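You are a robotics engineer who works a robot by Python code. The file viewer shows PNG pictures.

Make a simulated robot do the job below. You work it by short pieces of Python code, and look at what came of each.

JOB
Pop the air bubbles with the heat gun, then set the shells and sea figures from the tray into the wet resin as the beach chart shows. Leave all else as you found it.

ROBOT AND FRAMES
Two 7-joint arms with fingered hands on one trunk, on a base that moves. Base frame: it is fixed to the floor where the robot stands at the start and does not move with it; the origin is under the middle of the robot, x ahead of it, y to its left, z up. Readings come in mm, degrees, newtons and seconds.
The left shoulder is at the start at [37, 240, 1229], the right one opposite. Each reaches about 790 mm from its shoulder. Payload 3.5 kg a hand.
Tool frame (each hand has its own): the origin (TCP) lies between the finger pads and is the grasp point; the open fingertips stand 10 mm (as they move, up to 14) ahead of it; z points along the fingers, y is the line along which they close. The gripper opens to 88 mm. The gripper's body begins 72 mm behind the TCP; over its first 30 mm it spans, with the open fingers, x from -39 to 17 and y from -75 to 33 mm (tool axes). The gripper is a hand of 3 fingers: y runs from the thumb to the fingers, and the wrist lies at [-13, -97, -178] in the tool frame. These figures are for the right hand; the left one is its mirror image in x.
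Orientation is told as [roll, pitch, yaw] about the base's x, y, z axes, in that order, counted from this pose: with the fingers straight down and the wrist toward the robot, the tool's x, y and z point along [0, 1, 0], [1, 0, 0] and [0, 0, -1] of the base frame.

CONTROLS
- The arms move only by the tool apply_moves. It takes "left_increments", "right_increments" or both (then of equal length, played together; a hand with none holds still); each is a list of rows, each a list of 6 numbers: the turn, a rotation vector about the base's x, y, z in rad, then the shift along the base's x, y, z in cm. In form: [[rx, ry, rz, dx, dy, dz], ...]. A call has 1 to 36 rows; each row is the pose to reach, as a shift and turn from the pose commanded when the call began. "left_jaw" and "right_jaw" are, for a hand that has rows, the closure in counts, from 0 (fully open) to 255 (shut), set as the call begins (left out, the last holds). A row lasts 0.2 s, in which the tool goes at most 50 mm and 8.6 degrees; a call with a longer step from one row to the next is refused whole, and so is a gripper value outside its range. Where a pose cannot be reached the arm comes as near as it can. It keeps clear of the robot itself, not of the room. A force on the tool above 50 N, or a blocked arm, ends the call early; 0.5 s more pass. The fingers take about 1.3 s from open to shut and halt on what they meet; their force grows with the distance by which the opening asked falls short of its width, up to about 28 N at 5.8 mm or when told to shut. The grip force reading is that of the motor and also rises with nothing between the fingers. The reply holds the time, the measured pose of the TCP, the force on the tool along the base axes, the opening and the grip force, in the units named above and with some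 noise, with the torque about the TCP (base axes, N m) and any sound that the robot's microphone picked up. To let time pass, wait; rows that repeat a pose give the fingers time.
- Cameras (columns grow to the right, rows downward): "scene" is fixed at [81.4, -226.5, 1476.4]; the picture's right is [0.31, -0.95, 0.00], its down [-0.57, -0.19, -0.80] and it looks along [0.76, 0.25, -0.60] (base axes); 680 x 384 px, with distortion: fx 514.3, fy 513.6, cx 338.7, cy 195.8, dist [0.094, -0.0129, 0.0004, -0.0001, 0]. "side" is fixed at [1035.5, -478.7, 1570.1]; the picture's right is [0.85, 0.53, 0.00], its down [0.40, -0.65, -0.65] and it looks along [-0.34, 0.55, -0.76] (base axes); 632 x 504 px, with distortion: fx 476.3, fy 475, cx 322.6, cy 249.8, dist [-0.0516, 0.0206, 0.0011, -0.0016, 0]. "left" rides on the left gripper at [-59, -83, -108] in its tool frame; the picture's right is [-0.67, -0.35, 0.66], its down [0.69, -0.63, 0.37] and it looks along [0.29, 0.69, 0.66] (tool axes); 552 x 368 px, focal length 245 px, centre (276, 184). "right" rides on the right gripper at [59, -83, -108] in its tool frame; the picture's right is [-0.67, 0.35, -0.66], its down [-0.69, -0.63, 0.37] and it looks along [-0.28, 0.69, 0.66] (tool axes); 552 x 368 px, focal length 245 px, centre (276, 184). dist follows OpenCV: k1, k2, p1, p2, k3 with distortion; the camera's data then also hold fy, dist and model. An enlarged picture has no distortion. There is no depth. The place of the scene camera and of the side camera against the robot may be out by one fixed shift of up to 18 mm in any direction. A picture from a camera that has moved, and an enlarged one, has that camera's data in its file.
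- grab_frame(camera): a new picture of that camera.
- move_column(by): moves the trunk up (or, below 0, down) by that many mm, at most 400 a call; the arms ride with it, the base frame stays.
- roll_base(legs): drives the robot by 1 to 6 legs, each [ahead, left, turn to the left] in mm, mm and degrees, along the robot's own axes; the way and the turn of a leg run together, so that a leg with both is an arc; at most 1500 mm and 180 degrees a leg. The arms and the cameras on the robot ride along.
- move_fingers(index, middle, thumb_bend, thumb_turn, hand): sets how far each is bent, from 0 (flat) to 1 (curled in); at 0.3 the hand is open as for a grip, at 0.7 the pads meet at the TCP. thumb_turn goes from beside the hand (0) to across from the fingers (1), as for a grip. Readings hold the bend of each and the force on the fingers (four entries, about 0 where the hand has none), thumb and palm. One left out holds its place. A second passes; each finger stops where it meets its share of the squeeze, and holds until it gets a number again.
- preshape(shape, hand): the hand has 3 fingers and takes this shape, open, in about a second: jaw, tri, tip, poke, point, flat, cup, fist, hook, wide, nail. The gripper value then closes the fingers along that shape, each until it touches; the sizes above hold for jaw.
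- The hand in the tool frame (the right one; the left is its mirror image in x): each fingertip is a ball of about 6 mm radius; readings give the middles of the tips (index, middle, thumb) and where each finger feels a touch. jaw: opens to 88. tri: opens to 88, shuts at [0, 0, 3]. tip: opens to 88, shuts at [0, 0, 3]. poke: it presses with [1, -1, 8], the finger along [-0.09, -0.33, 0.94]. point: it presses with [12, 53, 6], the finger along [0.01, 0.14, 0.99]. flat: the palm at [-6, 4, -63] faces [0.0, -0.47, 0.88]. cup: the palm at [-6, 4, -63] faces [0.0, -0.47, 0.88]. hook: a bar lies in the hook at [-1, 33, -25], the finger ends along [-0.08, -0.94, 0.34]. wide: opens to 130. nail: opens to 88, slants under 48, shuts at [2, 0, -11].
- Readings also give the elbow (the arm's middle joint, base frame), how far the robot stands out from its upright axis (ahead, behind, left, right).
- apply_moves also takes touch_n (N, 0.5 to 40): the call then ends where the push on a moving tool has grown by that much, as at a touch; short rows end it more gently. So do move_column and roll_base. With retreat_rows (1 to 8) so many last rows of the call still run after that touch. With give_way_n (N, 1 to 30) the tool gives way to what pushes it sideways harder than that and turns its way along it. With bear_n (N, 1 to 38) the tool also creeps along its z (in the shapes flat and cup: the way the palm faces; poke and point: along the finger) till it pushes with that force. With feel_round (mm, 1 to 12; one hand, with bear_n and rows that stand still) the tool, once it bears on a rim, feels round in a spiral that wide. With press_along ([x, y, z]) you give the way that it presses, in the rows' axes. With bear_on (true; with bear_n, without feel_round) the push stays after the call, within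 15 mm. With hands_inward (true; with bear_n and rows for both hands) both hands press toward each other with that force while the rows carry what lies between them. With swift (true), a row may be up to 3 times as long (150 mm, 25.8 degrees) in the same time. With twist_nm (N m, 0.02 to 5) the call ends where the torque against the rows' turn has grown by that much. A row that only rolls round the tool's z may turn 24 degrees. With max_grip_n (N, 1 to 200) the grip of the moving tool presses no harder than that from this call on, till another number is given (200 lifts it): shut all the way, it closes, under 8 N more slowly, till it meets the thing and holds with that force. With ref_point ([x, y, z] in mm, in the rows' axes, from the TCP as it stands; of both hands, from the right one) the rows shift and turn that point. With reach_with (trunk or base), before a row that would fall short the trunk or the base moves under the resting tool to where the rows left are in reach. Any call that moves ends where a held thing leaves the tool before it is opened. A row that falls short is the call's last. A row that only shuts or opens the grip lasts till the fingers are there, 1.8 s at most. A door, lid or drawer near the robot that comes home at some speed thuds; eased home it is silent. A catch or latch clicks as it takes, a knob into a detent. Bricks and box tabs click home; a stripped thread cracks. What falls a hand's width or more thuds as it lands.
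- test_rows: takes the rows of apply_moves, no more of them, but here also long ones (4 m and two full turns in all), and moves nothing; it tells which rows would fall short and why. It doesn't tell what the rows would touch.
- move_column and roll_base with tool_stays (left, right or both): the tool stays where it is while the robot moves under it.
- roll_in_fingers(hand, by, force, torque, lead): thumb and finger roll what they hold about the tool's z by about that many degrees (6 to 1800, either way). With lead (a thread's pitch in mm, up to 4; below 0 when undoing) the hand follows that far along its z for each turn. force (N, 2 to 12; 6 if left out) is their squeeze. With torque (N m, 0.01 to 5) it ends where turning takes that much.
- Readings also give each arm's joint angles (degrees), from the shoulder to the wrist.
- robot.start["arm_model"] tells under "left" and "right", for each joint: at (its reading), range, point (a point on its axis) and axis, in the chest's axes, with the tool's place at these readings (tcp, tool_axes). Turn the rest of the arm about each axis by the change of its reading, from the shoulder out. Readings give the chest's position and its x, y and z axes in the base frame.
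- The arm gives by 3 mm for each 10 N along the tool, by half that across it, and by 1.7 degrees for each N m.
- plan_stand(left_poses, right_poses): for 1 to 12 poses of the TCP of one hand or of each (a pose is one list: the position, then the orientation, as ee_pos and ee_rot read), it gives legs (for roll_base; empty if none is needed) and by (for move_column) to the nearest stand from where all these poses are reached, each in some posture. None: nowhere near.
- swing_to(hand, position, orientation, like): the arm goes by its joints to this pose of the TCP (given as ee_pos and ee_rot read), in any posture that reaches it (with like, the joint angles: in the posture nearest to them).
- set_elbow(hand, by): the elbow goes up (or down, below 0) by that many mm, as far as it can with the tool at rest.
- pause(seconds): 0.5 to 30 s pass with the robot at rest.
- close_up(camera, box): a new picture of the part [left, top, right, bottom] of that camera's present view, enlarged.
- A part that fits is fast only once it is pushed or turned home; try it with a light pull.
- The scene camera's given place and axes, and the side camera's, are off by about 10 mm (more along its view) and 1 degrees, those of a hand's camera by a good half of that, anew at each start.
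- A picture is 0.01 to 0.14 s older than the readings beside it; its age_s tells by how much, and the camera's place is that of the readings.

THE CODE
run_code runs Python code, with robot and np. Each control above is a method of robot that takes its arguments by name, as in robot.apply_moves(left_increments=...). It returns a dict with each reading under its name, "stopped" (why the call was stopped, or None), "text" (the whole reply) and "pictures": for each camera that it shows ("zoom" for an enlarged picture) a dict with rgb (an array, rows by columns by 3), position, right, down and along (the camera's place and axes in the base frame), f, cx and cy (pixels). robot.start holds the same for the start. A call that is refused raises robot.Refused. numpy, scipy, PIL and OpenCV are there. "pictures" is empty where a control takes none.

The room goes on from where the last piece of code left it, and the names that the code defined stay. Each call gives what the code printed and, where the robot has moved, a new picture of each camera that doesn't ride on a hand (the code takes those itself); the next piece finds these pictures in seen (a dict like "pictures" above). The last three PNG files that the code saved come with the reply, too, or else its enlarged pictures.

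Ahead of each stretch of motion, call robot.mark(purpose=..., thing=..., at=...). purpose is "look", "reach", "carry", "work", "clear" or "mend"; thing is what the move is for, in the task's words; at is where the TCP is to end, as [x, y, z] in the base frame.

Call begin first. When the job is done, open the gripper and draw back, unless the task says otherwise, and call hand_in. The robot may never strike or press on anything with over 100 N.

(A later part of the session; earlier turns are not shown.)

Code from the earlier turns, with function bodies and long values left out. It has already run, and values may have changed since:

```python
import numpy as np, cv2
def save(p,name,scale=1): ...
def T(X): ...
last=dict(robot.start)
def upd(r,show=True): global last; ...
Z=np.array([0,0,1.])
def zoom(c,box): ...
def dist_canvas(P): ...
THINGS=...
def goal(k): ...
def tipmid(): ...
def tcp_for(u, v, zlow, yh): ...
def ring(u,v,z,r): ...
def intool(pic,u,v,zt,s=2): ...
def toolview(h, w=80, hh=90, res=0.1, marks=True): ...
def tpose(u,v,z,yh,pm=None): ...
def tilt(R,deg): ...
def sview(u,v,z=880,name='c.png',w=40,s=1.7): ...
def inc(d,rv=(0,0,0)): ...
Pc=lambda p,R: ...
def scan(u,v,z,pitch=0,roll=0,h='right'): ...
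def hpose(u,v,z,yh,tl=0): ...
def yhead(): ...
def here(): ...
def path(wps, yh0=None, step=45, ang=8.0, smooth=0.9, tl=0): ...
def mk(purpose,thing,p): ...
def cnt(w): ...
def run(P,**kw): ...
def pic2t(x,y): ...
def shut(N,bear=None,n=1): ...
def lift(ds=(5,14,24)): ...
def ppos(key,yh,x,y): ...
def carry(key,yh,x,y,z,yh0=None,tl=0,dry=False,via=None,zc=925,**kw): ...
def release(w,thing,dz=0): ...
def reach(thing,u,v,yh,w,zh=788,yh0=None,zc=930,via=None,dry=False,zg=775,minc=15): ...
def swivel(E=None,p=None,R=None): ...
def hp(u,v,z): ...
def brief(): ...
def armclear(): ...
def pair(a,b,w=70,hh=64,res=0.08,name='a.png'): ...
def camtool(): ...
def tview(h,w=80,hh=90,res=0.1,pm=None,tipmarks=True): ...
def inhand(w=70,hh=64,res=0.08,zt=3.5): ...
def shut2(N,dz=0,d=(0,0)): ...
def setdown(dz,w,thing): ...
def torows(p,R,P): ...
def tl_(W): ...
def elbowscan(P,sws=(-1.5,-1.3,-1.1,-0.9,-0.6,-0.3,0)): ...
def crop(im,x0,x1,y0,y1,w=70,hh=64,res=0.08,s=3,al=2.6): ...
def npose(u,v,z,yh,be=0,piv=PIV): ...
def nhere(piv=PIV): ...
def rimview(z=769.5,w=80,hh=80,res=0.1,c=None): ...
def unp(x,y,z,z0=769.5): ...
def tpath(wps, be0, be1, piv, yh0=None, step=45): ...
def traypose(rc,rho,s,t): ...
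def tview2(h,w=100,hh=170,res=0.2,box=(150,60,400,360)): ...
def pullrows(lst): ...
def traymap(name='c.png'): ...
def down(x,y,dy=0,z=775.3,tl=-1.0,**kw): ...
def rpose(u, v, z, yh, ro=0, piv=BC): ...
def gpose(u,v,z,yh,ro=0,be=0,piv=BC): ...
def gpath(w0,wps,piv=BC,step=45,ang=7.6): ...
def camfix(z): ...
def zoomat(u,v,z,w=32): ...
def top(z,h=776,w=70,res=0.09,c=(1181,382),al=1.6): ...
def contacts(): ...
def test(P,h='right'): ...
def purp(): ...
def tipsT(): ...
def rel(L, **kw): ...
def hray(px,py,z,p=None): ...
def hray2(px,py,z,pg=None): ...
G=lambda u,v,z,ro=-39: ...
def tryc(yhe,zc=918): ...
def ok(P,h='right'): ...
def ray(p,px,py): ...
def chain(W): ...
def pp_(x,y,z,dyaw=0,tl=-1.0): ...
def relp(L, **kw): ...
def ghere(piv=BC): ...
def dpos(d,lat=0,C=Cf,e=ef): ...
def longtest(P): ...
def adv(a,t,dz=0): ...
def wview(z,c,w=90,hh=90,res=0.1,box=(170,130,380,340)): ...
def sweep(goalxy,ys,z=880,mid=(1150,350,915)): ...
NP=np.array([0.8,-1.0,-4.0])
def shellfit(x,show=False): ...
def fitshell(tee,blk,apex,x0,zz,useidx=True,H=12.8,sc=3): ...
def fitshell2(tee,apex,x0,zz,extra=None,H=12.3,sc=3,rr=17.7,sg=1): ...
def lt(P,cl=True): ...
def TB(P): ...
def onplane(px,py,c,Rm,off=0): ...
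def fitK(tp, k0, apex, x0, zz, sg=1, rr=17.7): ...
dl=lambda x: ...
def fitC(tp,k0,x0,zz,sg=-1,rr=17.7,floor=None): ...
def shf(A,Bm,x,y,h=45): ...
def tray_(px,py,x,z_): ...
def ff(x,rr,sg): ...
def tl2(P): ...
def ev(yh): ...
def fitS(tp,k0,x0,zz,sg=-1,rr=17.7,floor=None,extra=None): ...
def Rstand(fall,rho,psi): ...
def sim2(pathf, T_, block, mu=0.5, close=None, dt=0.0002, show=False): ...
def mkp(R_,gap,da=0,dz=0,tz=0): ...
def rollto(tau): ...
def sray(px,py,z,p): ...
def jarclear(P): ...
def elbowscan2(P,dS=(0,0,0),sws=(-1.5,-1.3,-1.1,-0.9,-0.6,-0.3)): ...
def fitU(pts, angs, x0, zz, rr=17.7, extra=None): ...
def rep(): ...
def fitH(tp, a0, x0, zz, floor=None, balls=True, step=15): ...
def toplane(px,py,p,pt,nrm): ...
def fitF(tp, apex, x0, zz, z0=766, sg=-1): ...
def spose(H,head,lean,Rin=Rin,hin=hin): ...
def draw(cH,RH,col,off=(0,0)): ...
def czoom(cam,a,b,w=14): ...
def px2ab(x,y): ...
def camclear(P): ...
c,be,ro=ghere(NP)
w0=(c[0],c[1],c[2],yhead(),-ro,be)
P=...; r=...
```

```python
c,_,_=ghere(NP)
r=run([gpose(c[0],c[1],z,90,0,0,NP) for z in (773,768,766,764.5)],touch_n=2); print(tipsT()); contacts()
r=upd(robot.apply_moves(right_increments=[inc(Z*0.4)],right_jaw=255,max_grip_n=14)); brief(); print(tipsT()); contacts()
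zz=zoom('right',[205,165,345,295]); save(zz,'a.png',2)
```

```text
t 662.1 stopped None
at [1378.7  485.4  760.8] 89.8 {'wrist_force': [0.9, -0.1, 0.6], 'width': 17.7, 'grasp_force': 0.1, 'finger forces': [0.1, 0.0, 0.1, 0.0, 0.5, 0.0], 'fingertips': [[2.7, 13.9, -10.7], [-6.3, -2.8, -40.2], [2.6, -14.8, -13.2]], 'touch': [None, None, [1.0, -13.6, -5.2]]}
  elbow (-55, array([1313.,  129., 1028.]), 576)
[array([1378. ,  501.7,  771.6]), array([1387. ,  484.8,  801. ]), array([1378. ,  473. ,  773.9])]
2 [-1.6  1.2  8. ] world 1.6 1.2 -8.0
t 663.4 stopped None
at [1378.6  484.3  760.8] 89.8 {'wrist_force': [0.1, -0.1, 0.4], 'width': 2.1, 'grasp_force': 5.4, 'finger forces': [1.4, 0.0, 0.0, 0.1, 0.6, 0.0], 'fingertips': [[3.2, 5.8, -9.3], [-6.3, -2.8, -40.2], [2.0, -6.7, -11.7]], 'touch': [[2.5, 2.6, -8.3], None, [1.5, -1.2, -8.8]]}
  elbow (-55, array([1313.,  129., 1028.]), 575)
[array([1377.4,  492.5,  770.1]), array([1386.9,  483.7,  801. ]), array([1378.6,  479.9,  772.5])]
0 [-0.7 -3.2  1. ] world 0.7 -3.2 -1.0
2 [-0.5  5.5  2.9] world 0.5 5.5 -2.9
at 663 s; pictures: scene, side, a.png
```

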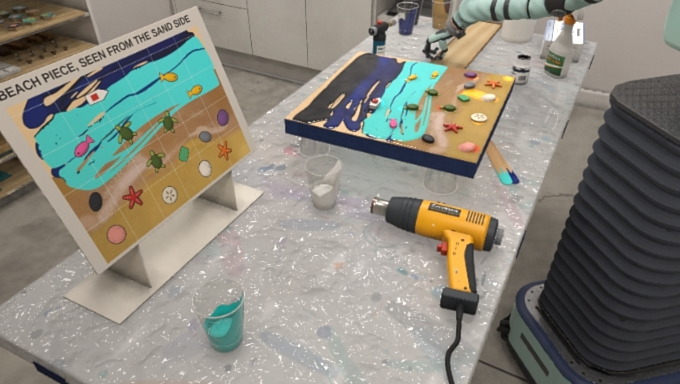

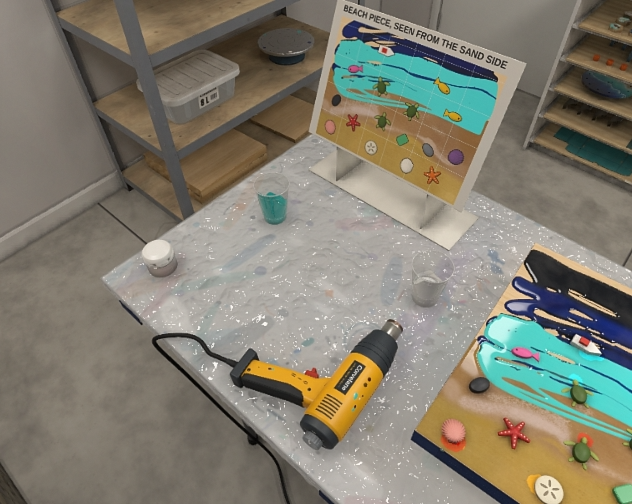

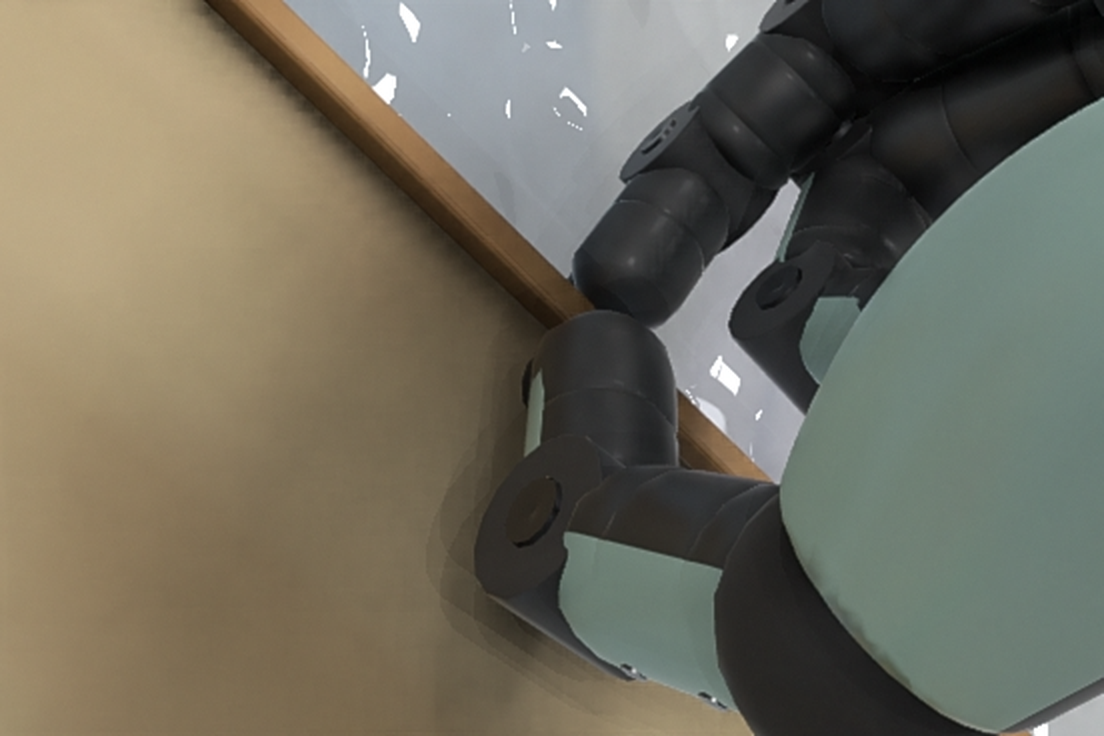

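```python
g=robot.grab_frame(camera='right'); print({k:v for k,v in g.items() if k.startswith('right_') and ('force' in k or 'width' in k)})
traymap('b.png')
mk('carry','tray',gpose(1212,487,765,90,0,0,NP)[0])
r=rel([(-2,0,0),(-8,0,0),(-17,0,0),(-27,0,0)]); print(tipsT()); contacts()
traymap('c.png')
zz=zoom('right',[205,165,345,295]); save(zz,'a.png',2)
```

```text
{}
at [1350.9  485.   761.6] 89.8 {'wrist_force': [1.3, 0.3, 3.3], 'width': 0.0, 'grasp_force': 14.4, 'finger forces': [13.6, 0.1, 0.1, 0.1, 13.5, 0.0], 'fingertips': [[2.8, 5.3, -10.8], [-7.7, -1.5, -48.9], [1.6, -7.2, -11.8]], 'touch': [[-0.6, 1.3, -5.8], None, [-0.6, -3.1, -5.8]]}
  elbow (-58, array([1317.,  118., 1022.]), 563)
[array([1350.2,  492.6,  772.4]), array([1360.6,  485.6,  810.5]), array([1351.3,  480.1,  773.4])]
0 [-3.4 -4.   5. ] world 3.4 -4.0 -5.0
2 [-2.2  4.1  6. ] world 2.2 4.1 -6.0
at 665 s; pictures: scene, side, b.png, c.png, a.png
```

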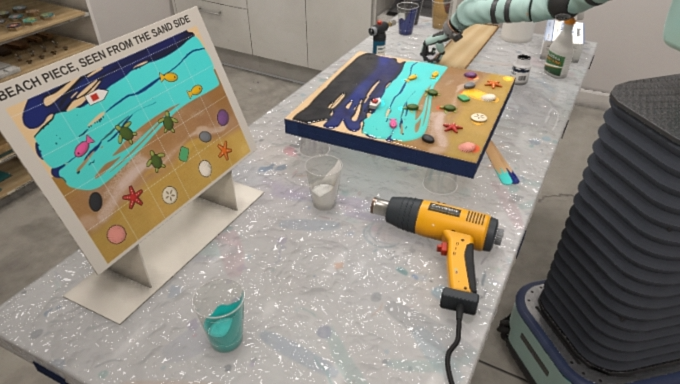

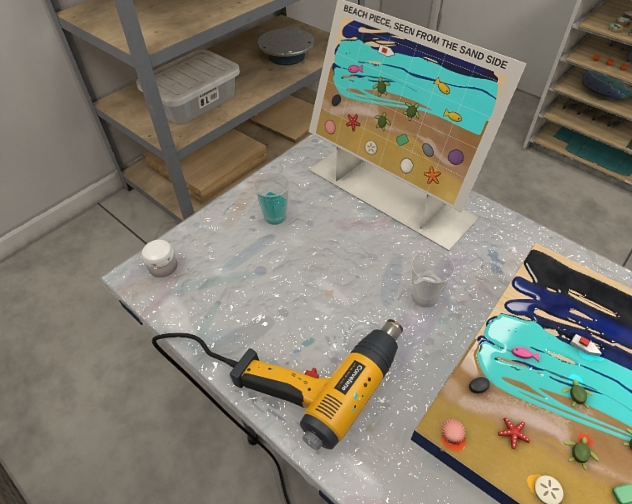

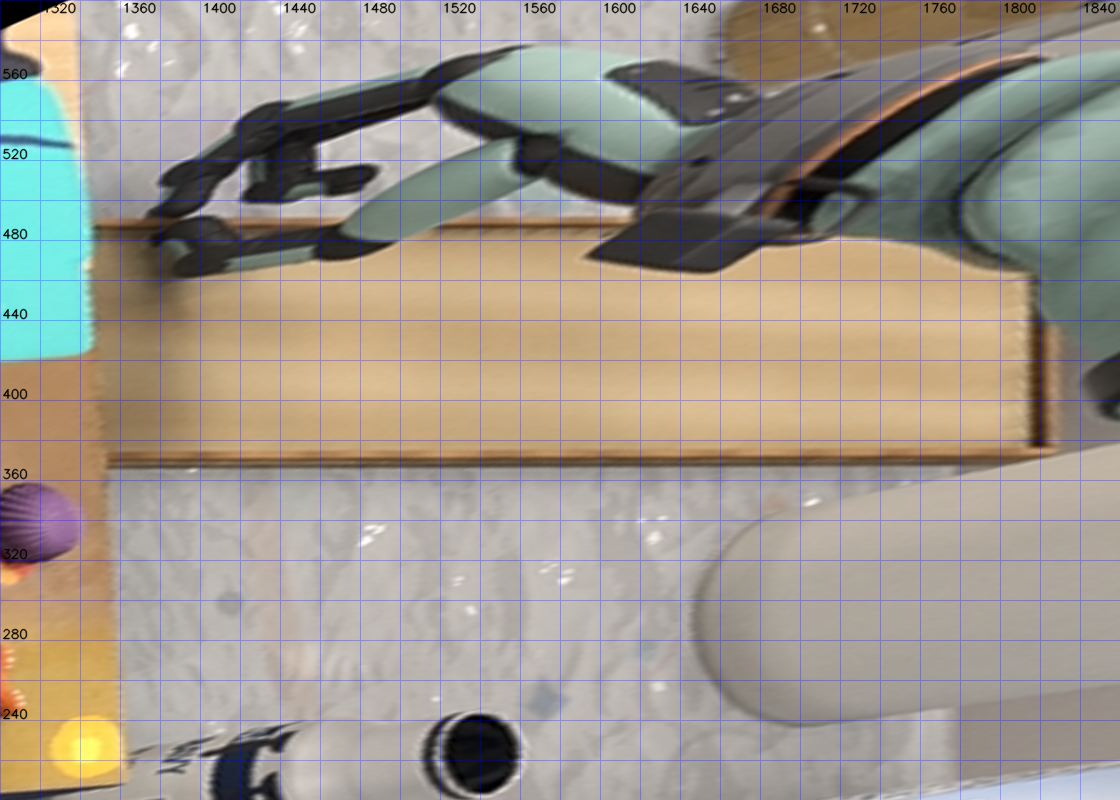

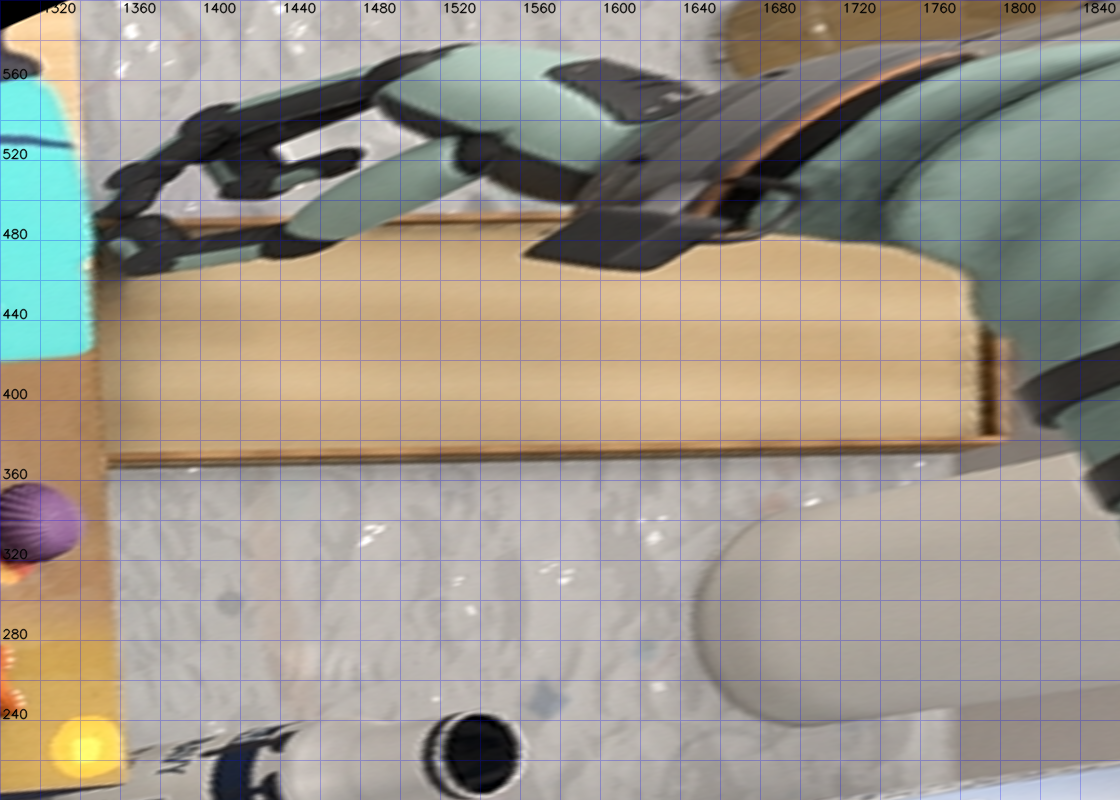

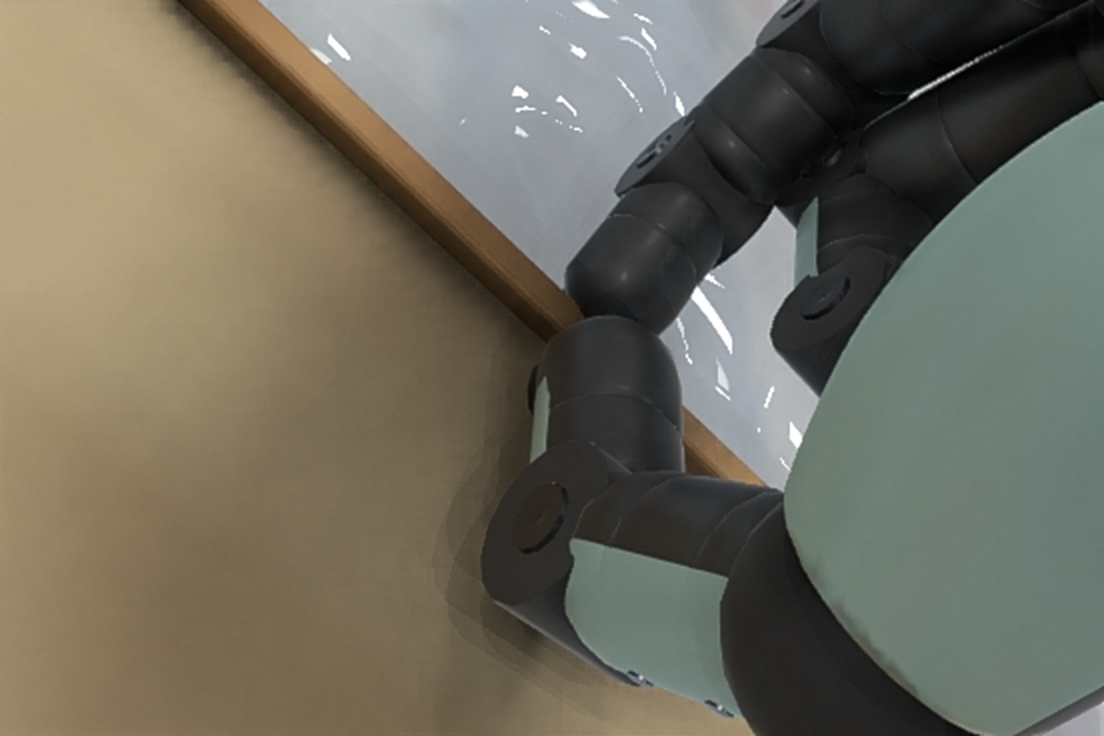

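```python
c,_,_=ghere(NP); d=c[0]-1212; print(d)
r=rel([(-d*f,0,0.2) for f in (0.05,0.17,0.33,0.5,0.67,0.83,0.95,1.0)]); print(tipsT()); contacts(); print(armclear())
traymap('c.png')
save(wview(769,(1180,440),260,200,0.25,(0,60,400,368)),'b.png')
```

```text
140.14317315621042
at [1211.6  485.6  762.3] 89.8 {'wrist_force': [1.4, 0.7, 1.1], 'width': 0.0, 'grasp_force': 14.0, 'finger forces': [12.8, 0.0, 0.0, 0.1, 12.7, 0.1], 'fingertips': [[4.0, 5.2, -9.3], [-7.0, -2.6, -49.0], [0.7, -7.4, -10.8]], 'touch': [[0.0, 0.4, -5.2], None, [0.5, -3.0, -7.4]]}
  elbow (-51, array([1280.,  111.,  992.]), 524)
[array([1209.6,  493.1,  771.6]), array([1220.6,  485.1,  811.3]), array([1212.9,  480.5,  773.1])]
0 [-4.  -4.8  4.1] world 4.0 -4.8 -4.1
2 [-0.2  4.4  3.4] world 0.2 4.4 -3.4
{}
camera [1156.93  405.01  861.74]
at 667 s; pictures: scene, side, c.png, b.png
```

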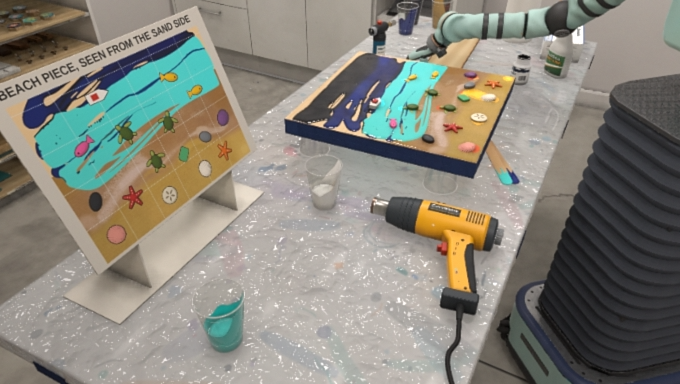

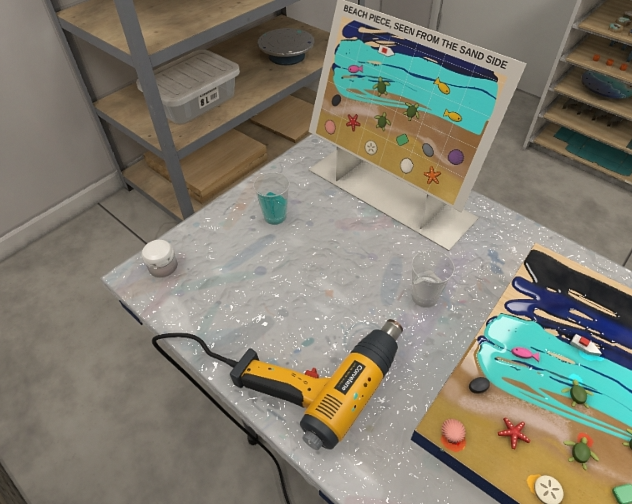

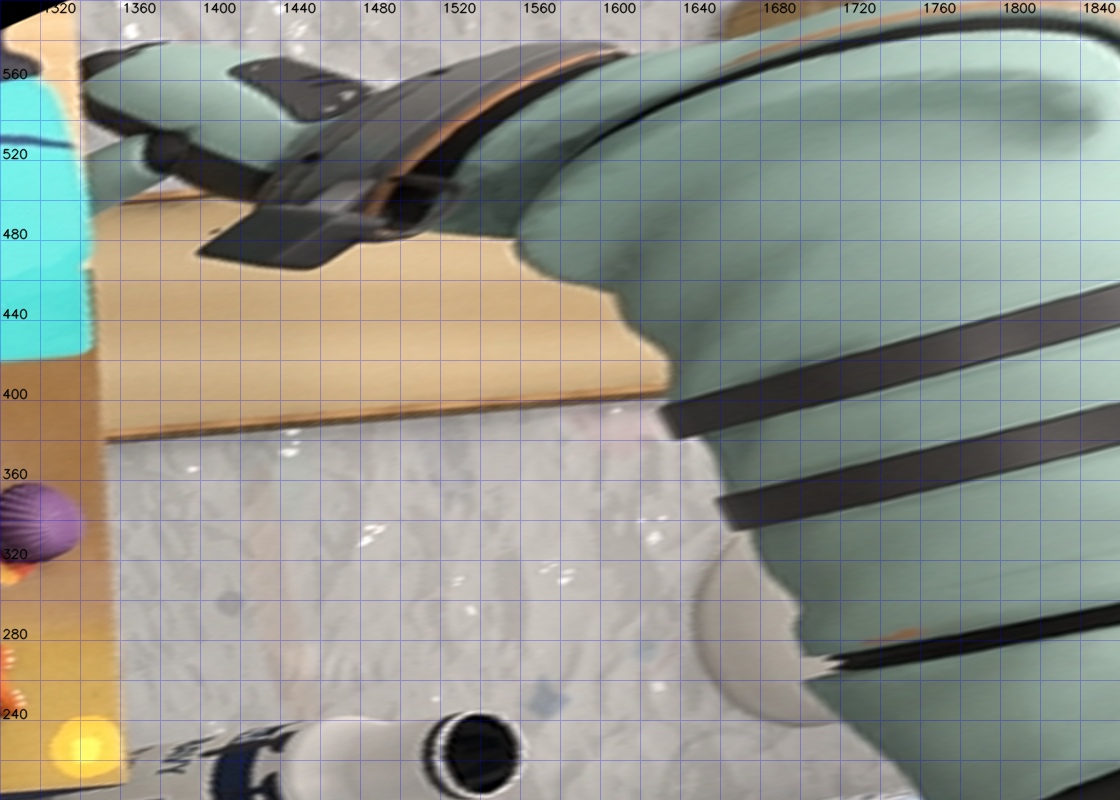

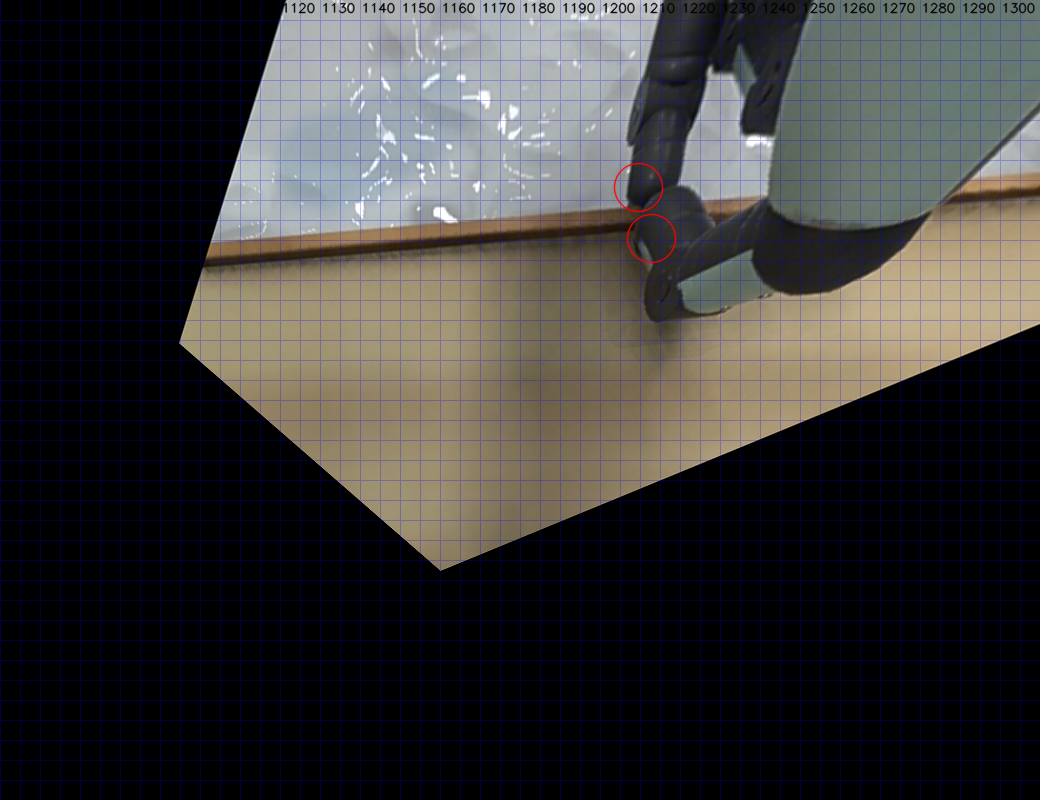

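```python
mk('reach','tray',gpose(1348,380.5,765,94.7,0,8,NP)[0])
r=rel([(0,0,0.5),(0,0,4),(3,0,10)],right_jaw=cnt(18),max_grip_n=20)
upd(robot.move_column(by=60)); brief()
c,be,ro=ghere(NP); w0=(c[0],c[1],c[2],yhead(),-ro,be); print(np.round(w0,1))
P=gpath(w0,[(1335,395,800,94.7,0,8),(1348,380.5,779,94.7,0,8)],NP); elbowscan(P); print(jarclear(P))
```

```text
at [1214.8  486.   771.9] 89.8 {'wrist_force': [0.2, 0.6, -0.4], 'width': 18.4, 'grasp_force': 0.1, 'finger forces': [0.1, 0.0, 0.0, 0.0, 0.0, 0.0], 'fingertips': [[1.4, 15.1, -10.7], [-7.8, -2.8, -40.0], [1.0, -16.2, -10.7]], 'touch': [[0.0, 0.4, -5.2], None, [0.5, -3.0, -7.4]]}
  elbow (-49, array([1284.,  111.,  987.]), 520)
t 669.9 stopped None
at [1213.7  486.   830.7] 89.8 {'wrist_force': [0.0, -0.8, 0.7], 'width': 18.4, 'grasp_force': 0.0, 'finger forces': [0.0, 0.1, 0.0, 0.1, 0.1, 0.1], 'fingertips': [[1.4, 15.1, -10.7], [-7.8, -2.8, -40.0], [1.0, -16.2, -10.7]], 'touch': [[0.0, 0.4, -5.2], None, [0.5, -3.0, -7.4]]}
  elbow (-49, array([1281.,  113., 1055.]), 531)
[1214.9  487.4  834.7   89.8   -0.    -0.2]
{-86: (58, 'sprayh1', 5), -74: (50, 'sprayh1', 5), -63: (48, 'sprayh1', 5), -52: (53, 'sprayh1', 5), -34: (72, 'sprayh1', 5), -17: (91, 'navy', 5), 0: (91, 'navy', 5)}
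(102, 5, (59, -83, -108))
at 670 s; pictures: scene, side
```

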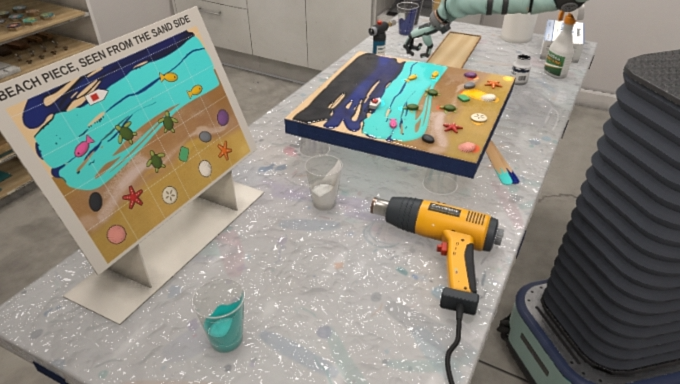

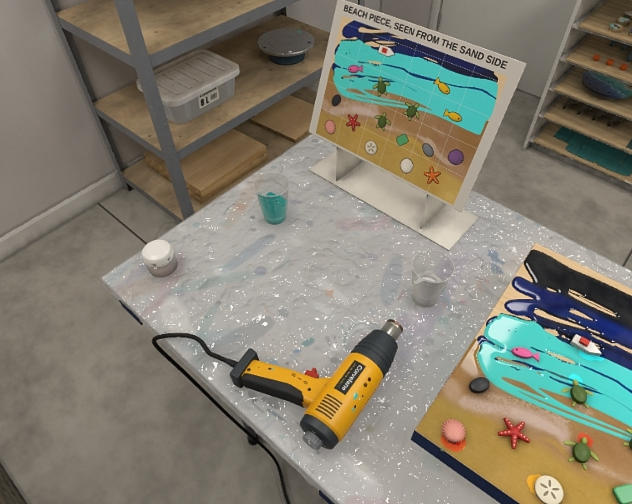

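```python
traymap('c.png')
r=run(P); print(tipsT(),armclear(),ghere(NP))
save(wview(769,(1348,380),90,90,0.1,(170,130,380,340)),'b.png')
```

```text
t 671.6 stopped None
at [1348.3  377.6  776.2] 94.9 {'wrist_force': [-0.8, 0.3, 0.4], 'width': 18.4, 'grasp_force': 0.1, 'finger forces': [0.0, 0.0, 0.0, 0.0, 0.0, 0.1], 'fingertips': [[1.4, 15.1, -10.7], [-7.8, -2.8, -40.0], [1.0, -16.2, -10.7]], 'touch': [[0.0, 0.4, -5.2], None, [0.5, -3.0, -7.4]]}
  elbow (-68, array([1361.,   40., 1065.]), 529)
[array([1347.3,  396.4,  784.3]), array([1357.7,  383.7,  815.9]), array([1350.3,  365.6,  788.8])] {'sprayh1': 42, 'sprayh2': 51} (array([1349.31,  379.62,  780.  ]), np.float64(8.199999999999998), np.float64(0.1979552380035461))
camera [1298.25  306.67  884.47]
at 672 s; pictures: scene, side, c.png, b.png
```

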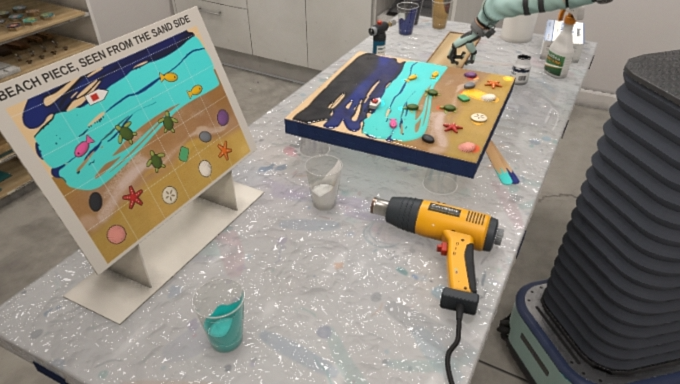

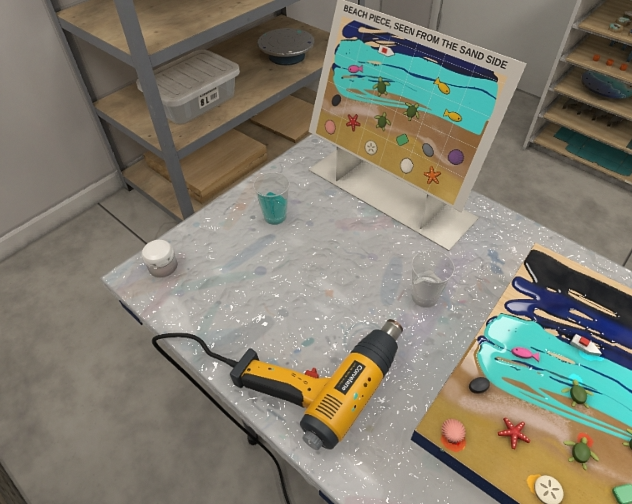

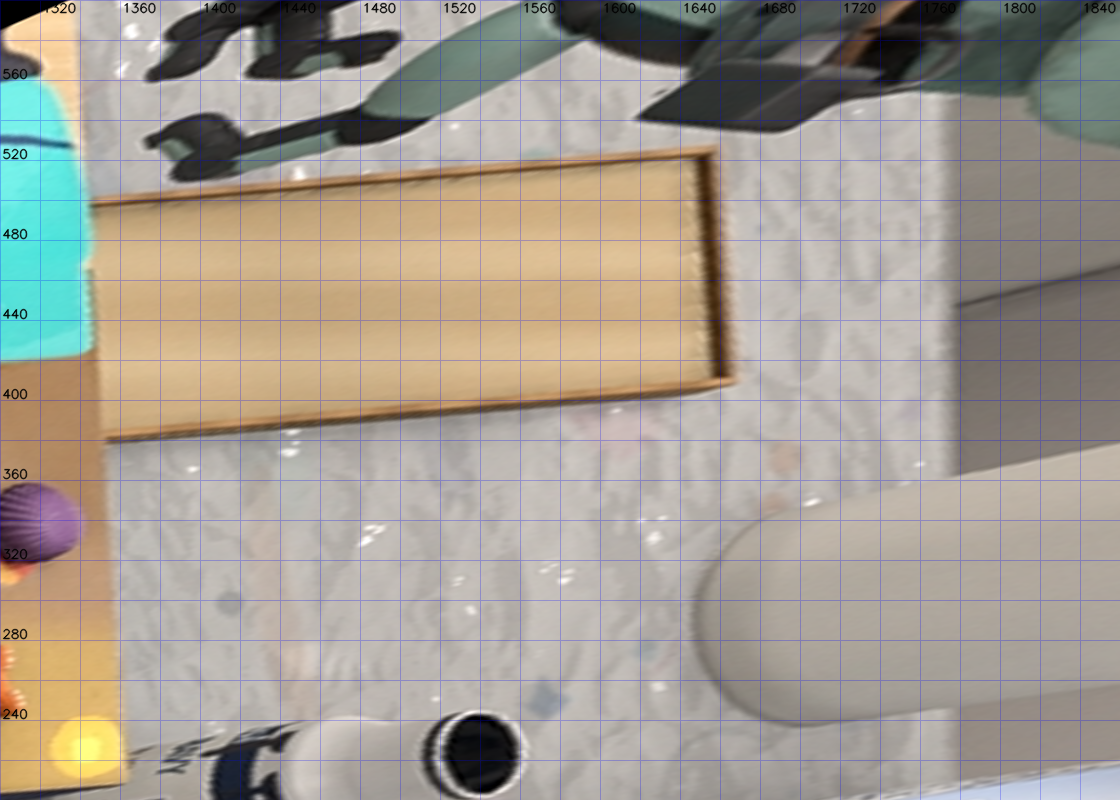

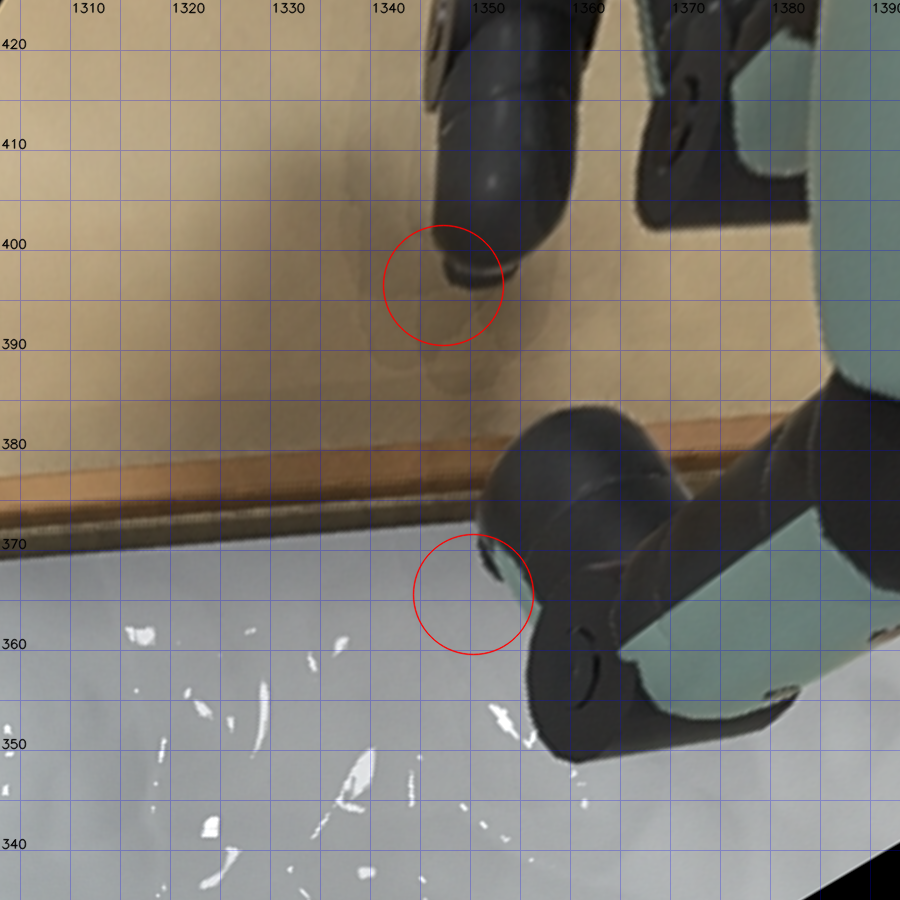

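```python
c,_,_=ghere(NP)
r=run([gpose(c[0],c[1],z,94.7,0,8,NP) for z in (773,768.5,766,764.5)],touch_n=1.5); print(tipsT()); contacts()
r=upd(robot.apply_moves(right_increments=[[0]*6]*2,right_jaw=255,max_grip_n=14)); brief(); print(tipsT()); contacts()
zz=zoom('right',[205,165,345,295]); save(zz,'a.png',2)
c,be,ro=ghere(NP); print(c,be,ro)
Pf=gpath((*c,yhead(),-ro,be),[(1211,309.5,c[2],90.3,0,8)],NP,step=28); elbowscan(Pf); print(camclear(Pf),jarclear(Pf),len(Pf))
```

```text
t 673.0 stopped stopped in row 4 (right hand): the force on the tool changed by as much as was asked; the commanded pose now lies on the row's line, as far along as the tool got
at [1349.7  377.8  763.7] 94.9 {'wrist_force': [0.9, -0.3, 0.9], 'width': 18.6, 'grasp_force': 0.0, 'finger forces': [0.7, 0.0, 0.0, 0.0, 0.0, 0.0], 'fingertips': [[1.4, 15.1, -10.7], [-7.8, -2.8, -40.0], [1.0, -16.2, -10.7]], 'touch': [[4.0, 19.5, -5.1], None, None]}
  elbow (-66, array([1351.,   43., 1060.]), 535)
[array([1348.7,  396.6,  771.9]), array([1358.9,  383.7,  803.4]), array([1351.7,  365.7,  776.2])]
0 [2.6 4.4 5.6] world -2.9 3.4 -6.2
t 674.7 stopped None
at [1349.6  378.   763.5] 94.9 {'wrist_force': [0.4, 0.4, 0.5], 'width': 0.4, 'grasp_force': 8.0, 'finger forces': [5.2, 0.0, 0.0, 0.0, 4.7, 0.0], 'fingertips': [[3.6, 5.7, -9.6], [-6.4, -3.0, -42.0], [1.4, -6.6, -11.1]], 'touch': [[-0.1, 2.1, -6.0], None, [-1.4, -2.2, -5.0]]}
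  elbow (-66, array([1354.,   43., 1058.]), 535)
[array([1347.2,  387.2,  771.9]), array([1357.3,  383.9,  805.2]), array([1350.4,  375.4,  775.1])]
0 [-3.7 -3.6  3.6] world 4.0 -3.7 -3.0
2 [-2.8  4.4  6.1] world 2.5 3.7 -6.6
[1350.62  380.04  767.3 ] 7.999999999999998 -0.29708039432976563
{-86: (52, 'sprayh1', 1), -74: (46, 'sprayh1', 0), -63: (47, 'sprayh1', 0), -52: (54, 'sprayh1', 0), -34: (74, 'sprayh1', 0), -17: (78, 'navy', 2), 0: (75, 'canvas', 6)}
39 (87, 3, (-8, -45, -85)) 7
at 675 s; pictures: scene, side, a.png
```

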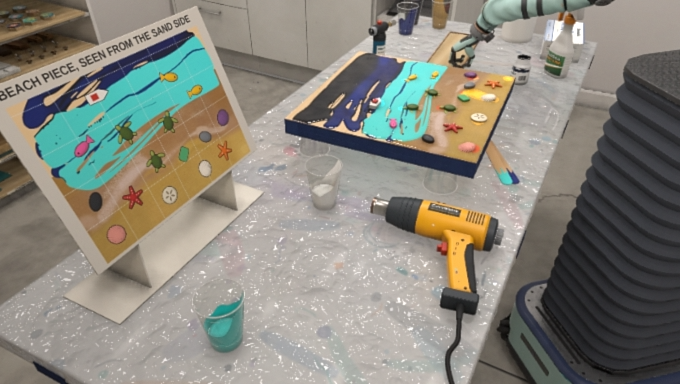

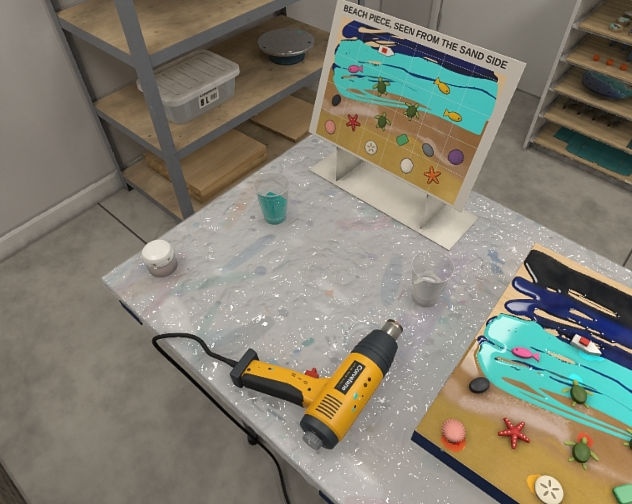

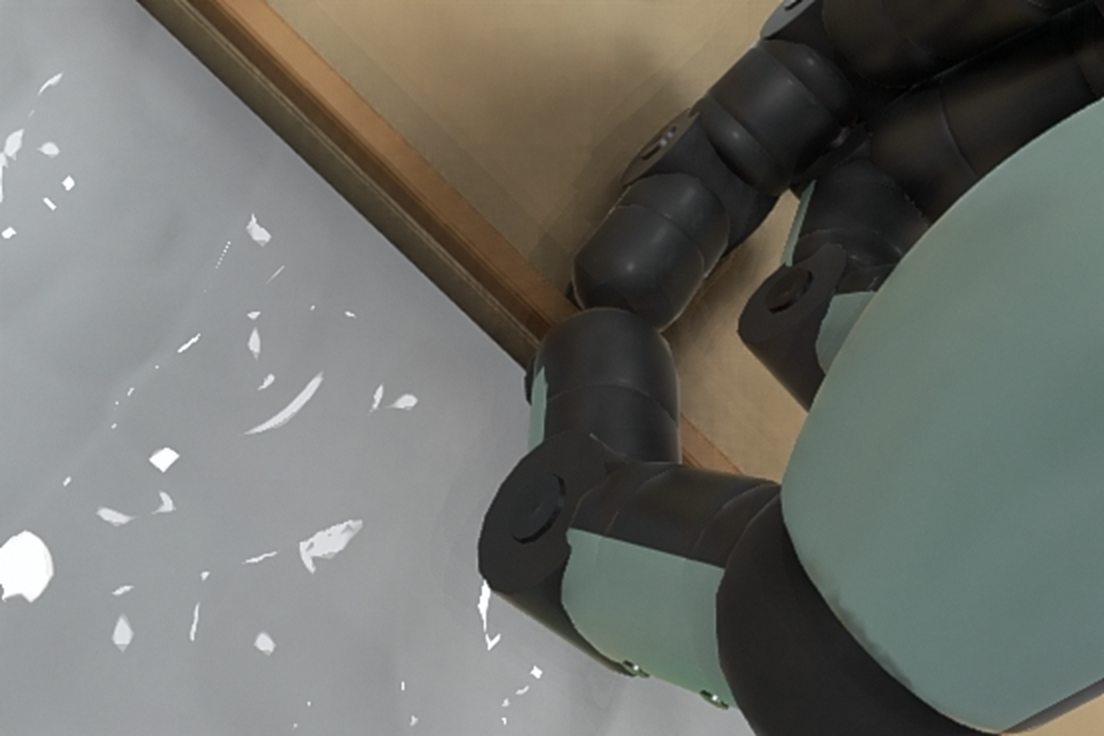

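```python
mk('carry','tray',gpose(1211,309.5,c[2],90.3,0,8,NP)[0])
P=[gpose(c[0]+(1211-c[0])*f,c[1]+(309.5-c[1])*f,c[2],94.9-2.0*f,0,8,NP) for f in (0.02,0.1,0.24,0.4,0.54,0.62)]
r=run(P); contacts(); print(armclear())
traymap('c.png')
save(wview(769,(1250,350),200,160,0.2,(0,60,400,368)),'b.png')
```

```text
t 676.3 stopped None
at [1261.6  334.2  764.2] 94.0 {'wrist_force': [2.1, -0.5, 3.7], 'width': 0.0, 'grasp_force': 13.8, 'finger forces': [12.9, 0.0, 0.0, 0.1, 14.1, 0.0], 'fingertips': [[4.8, 4.6, -9.7], [-6.3, -2.2, -49.2], [1.2, -6.2, -11.2]], 'touch': [[0.2, 1.3, -5.0], None, [-2.1, -1.6, -5.8]]}
  elbow (-60, array([1345.,   -4., 1032.]), 475)
0 [-4.6 -3.3  4.7] world 4.9 -3.6 -4.2
2 [-3.3  4.6  5.4] world 3.0 4.0 -6.0
{'sprayh1': 61}
camera [1210.18  263.48  874.17]
at 676 s; pictures: scene, side, c.png, b.png
```

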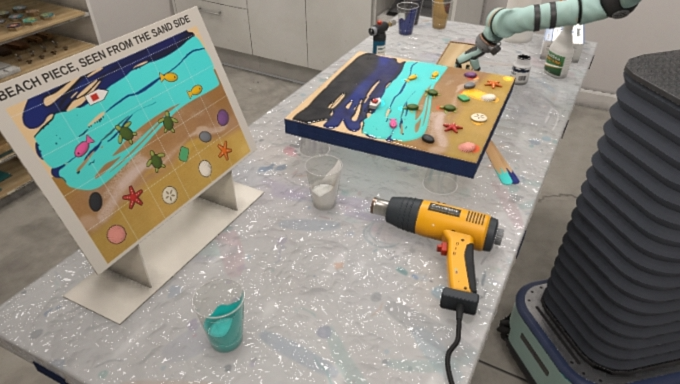

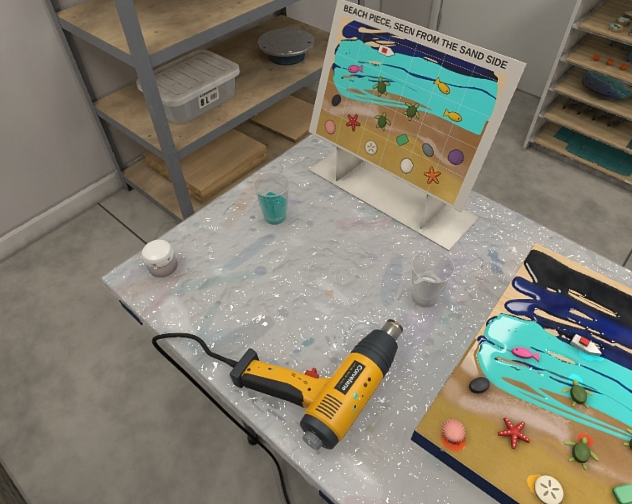

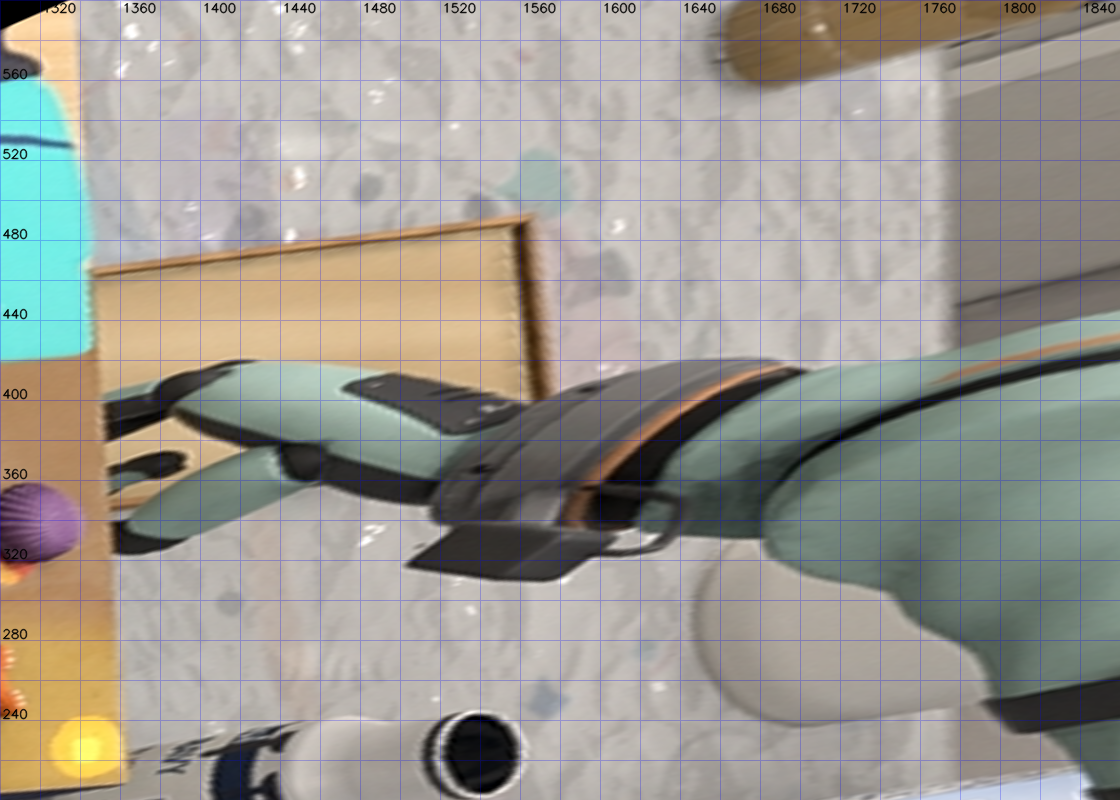

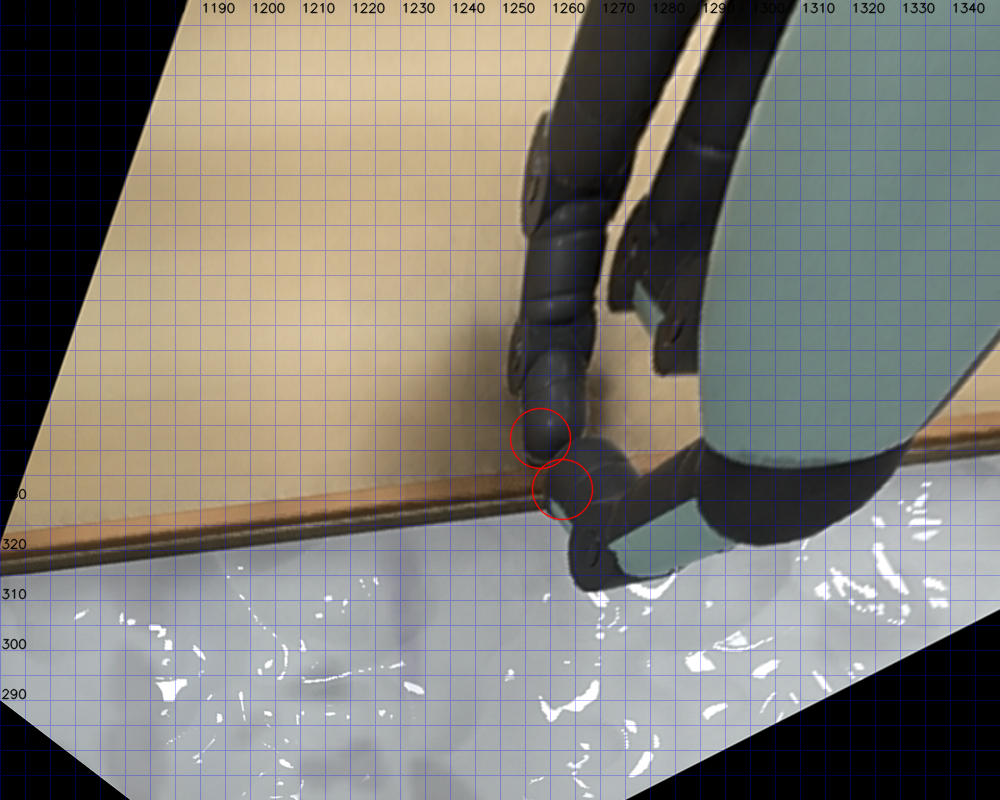

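```python
c,be,ro=ghere(NP); y0=yhead(); print(c,y0)
P=[gpose(c[0]+(1219-c[0])*f,c[1]+(320-c[1])*f*f,c[2]+0.6,y0-10*g_,0,8,NP) for f,g_ in ((0.03,0.3),(0.2,0.6),(0.45,0.85),(0.7,1),(0.9,1),(1,1))]
print(camclear(P)); elbowscan(P)
r=run(P); contacts(); print(armclear())
traymap('c.png')
save(wview(769,(1230,340),200,160,0.2,(0,60,400,368)),'b.png')
```

```text
[1262.63  336.25  768.  ] 94.05
41
{-86: (60, 'sprayh1', 0), -74: (56, 'sprayh1', 0), -63: (62, 'sprayh1', 0), -52: (77, 'sprayh1', 0), -34: (84, 'navy', 0), -17: (85, 'navy', 0), 0: (75, 'canvas', 5)}
t 677.8 stopped None
at [1216.5  317.6  763.9] 84.1 {'wrist_force': [1.8, 1.1, 0.5], 'width': 0.0, 'grasp_force': 13.6, 'finger forces': [12.5, 0.0, 0.0, 0.0, 12.3, 0.1], 'fingertips': [[4.8, 4.6, -9.7], [-6.3, -2.2, -49.2], [1.4, -6.4, -10.6]], 'touch': [[1.1, 0.3, -4.8], None, [1.9, -2.8, -5.2]]}
  elbow (-49, array([1317.,  -23., 1007.]), 449)
0 [-3.7 -4.3  4.9] world 3.1 -5.3 -4.3
2 [0.5 3.6 5.4] world -0.2 2.9 -5.8
{}
camera [1154.62  257.42  874.36]
at 678 s; pictures: scene, side, c.png, b.png
```

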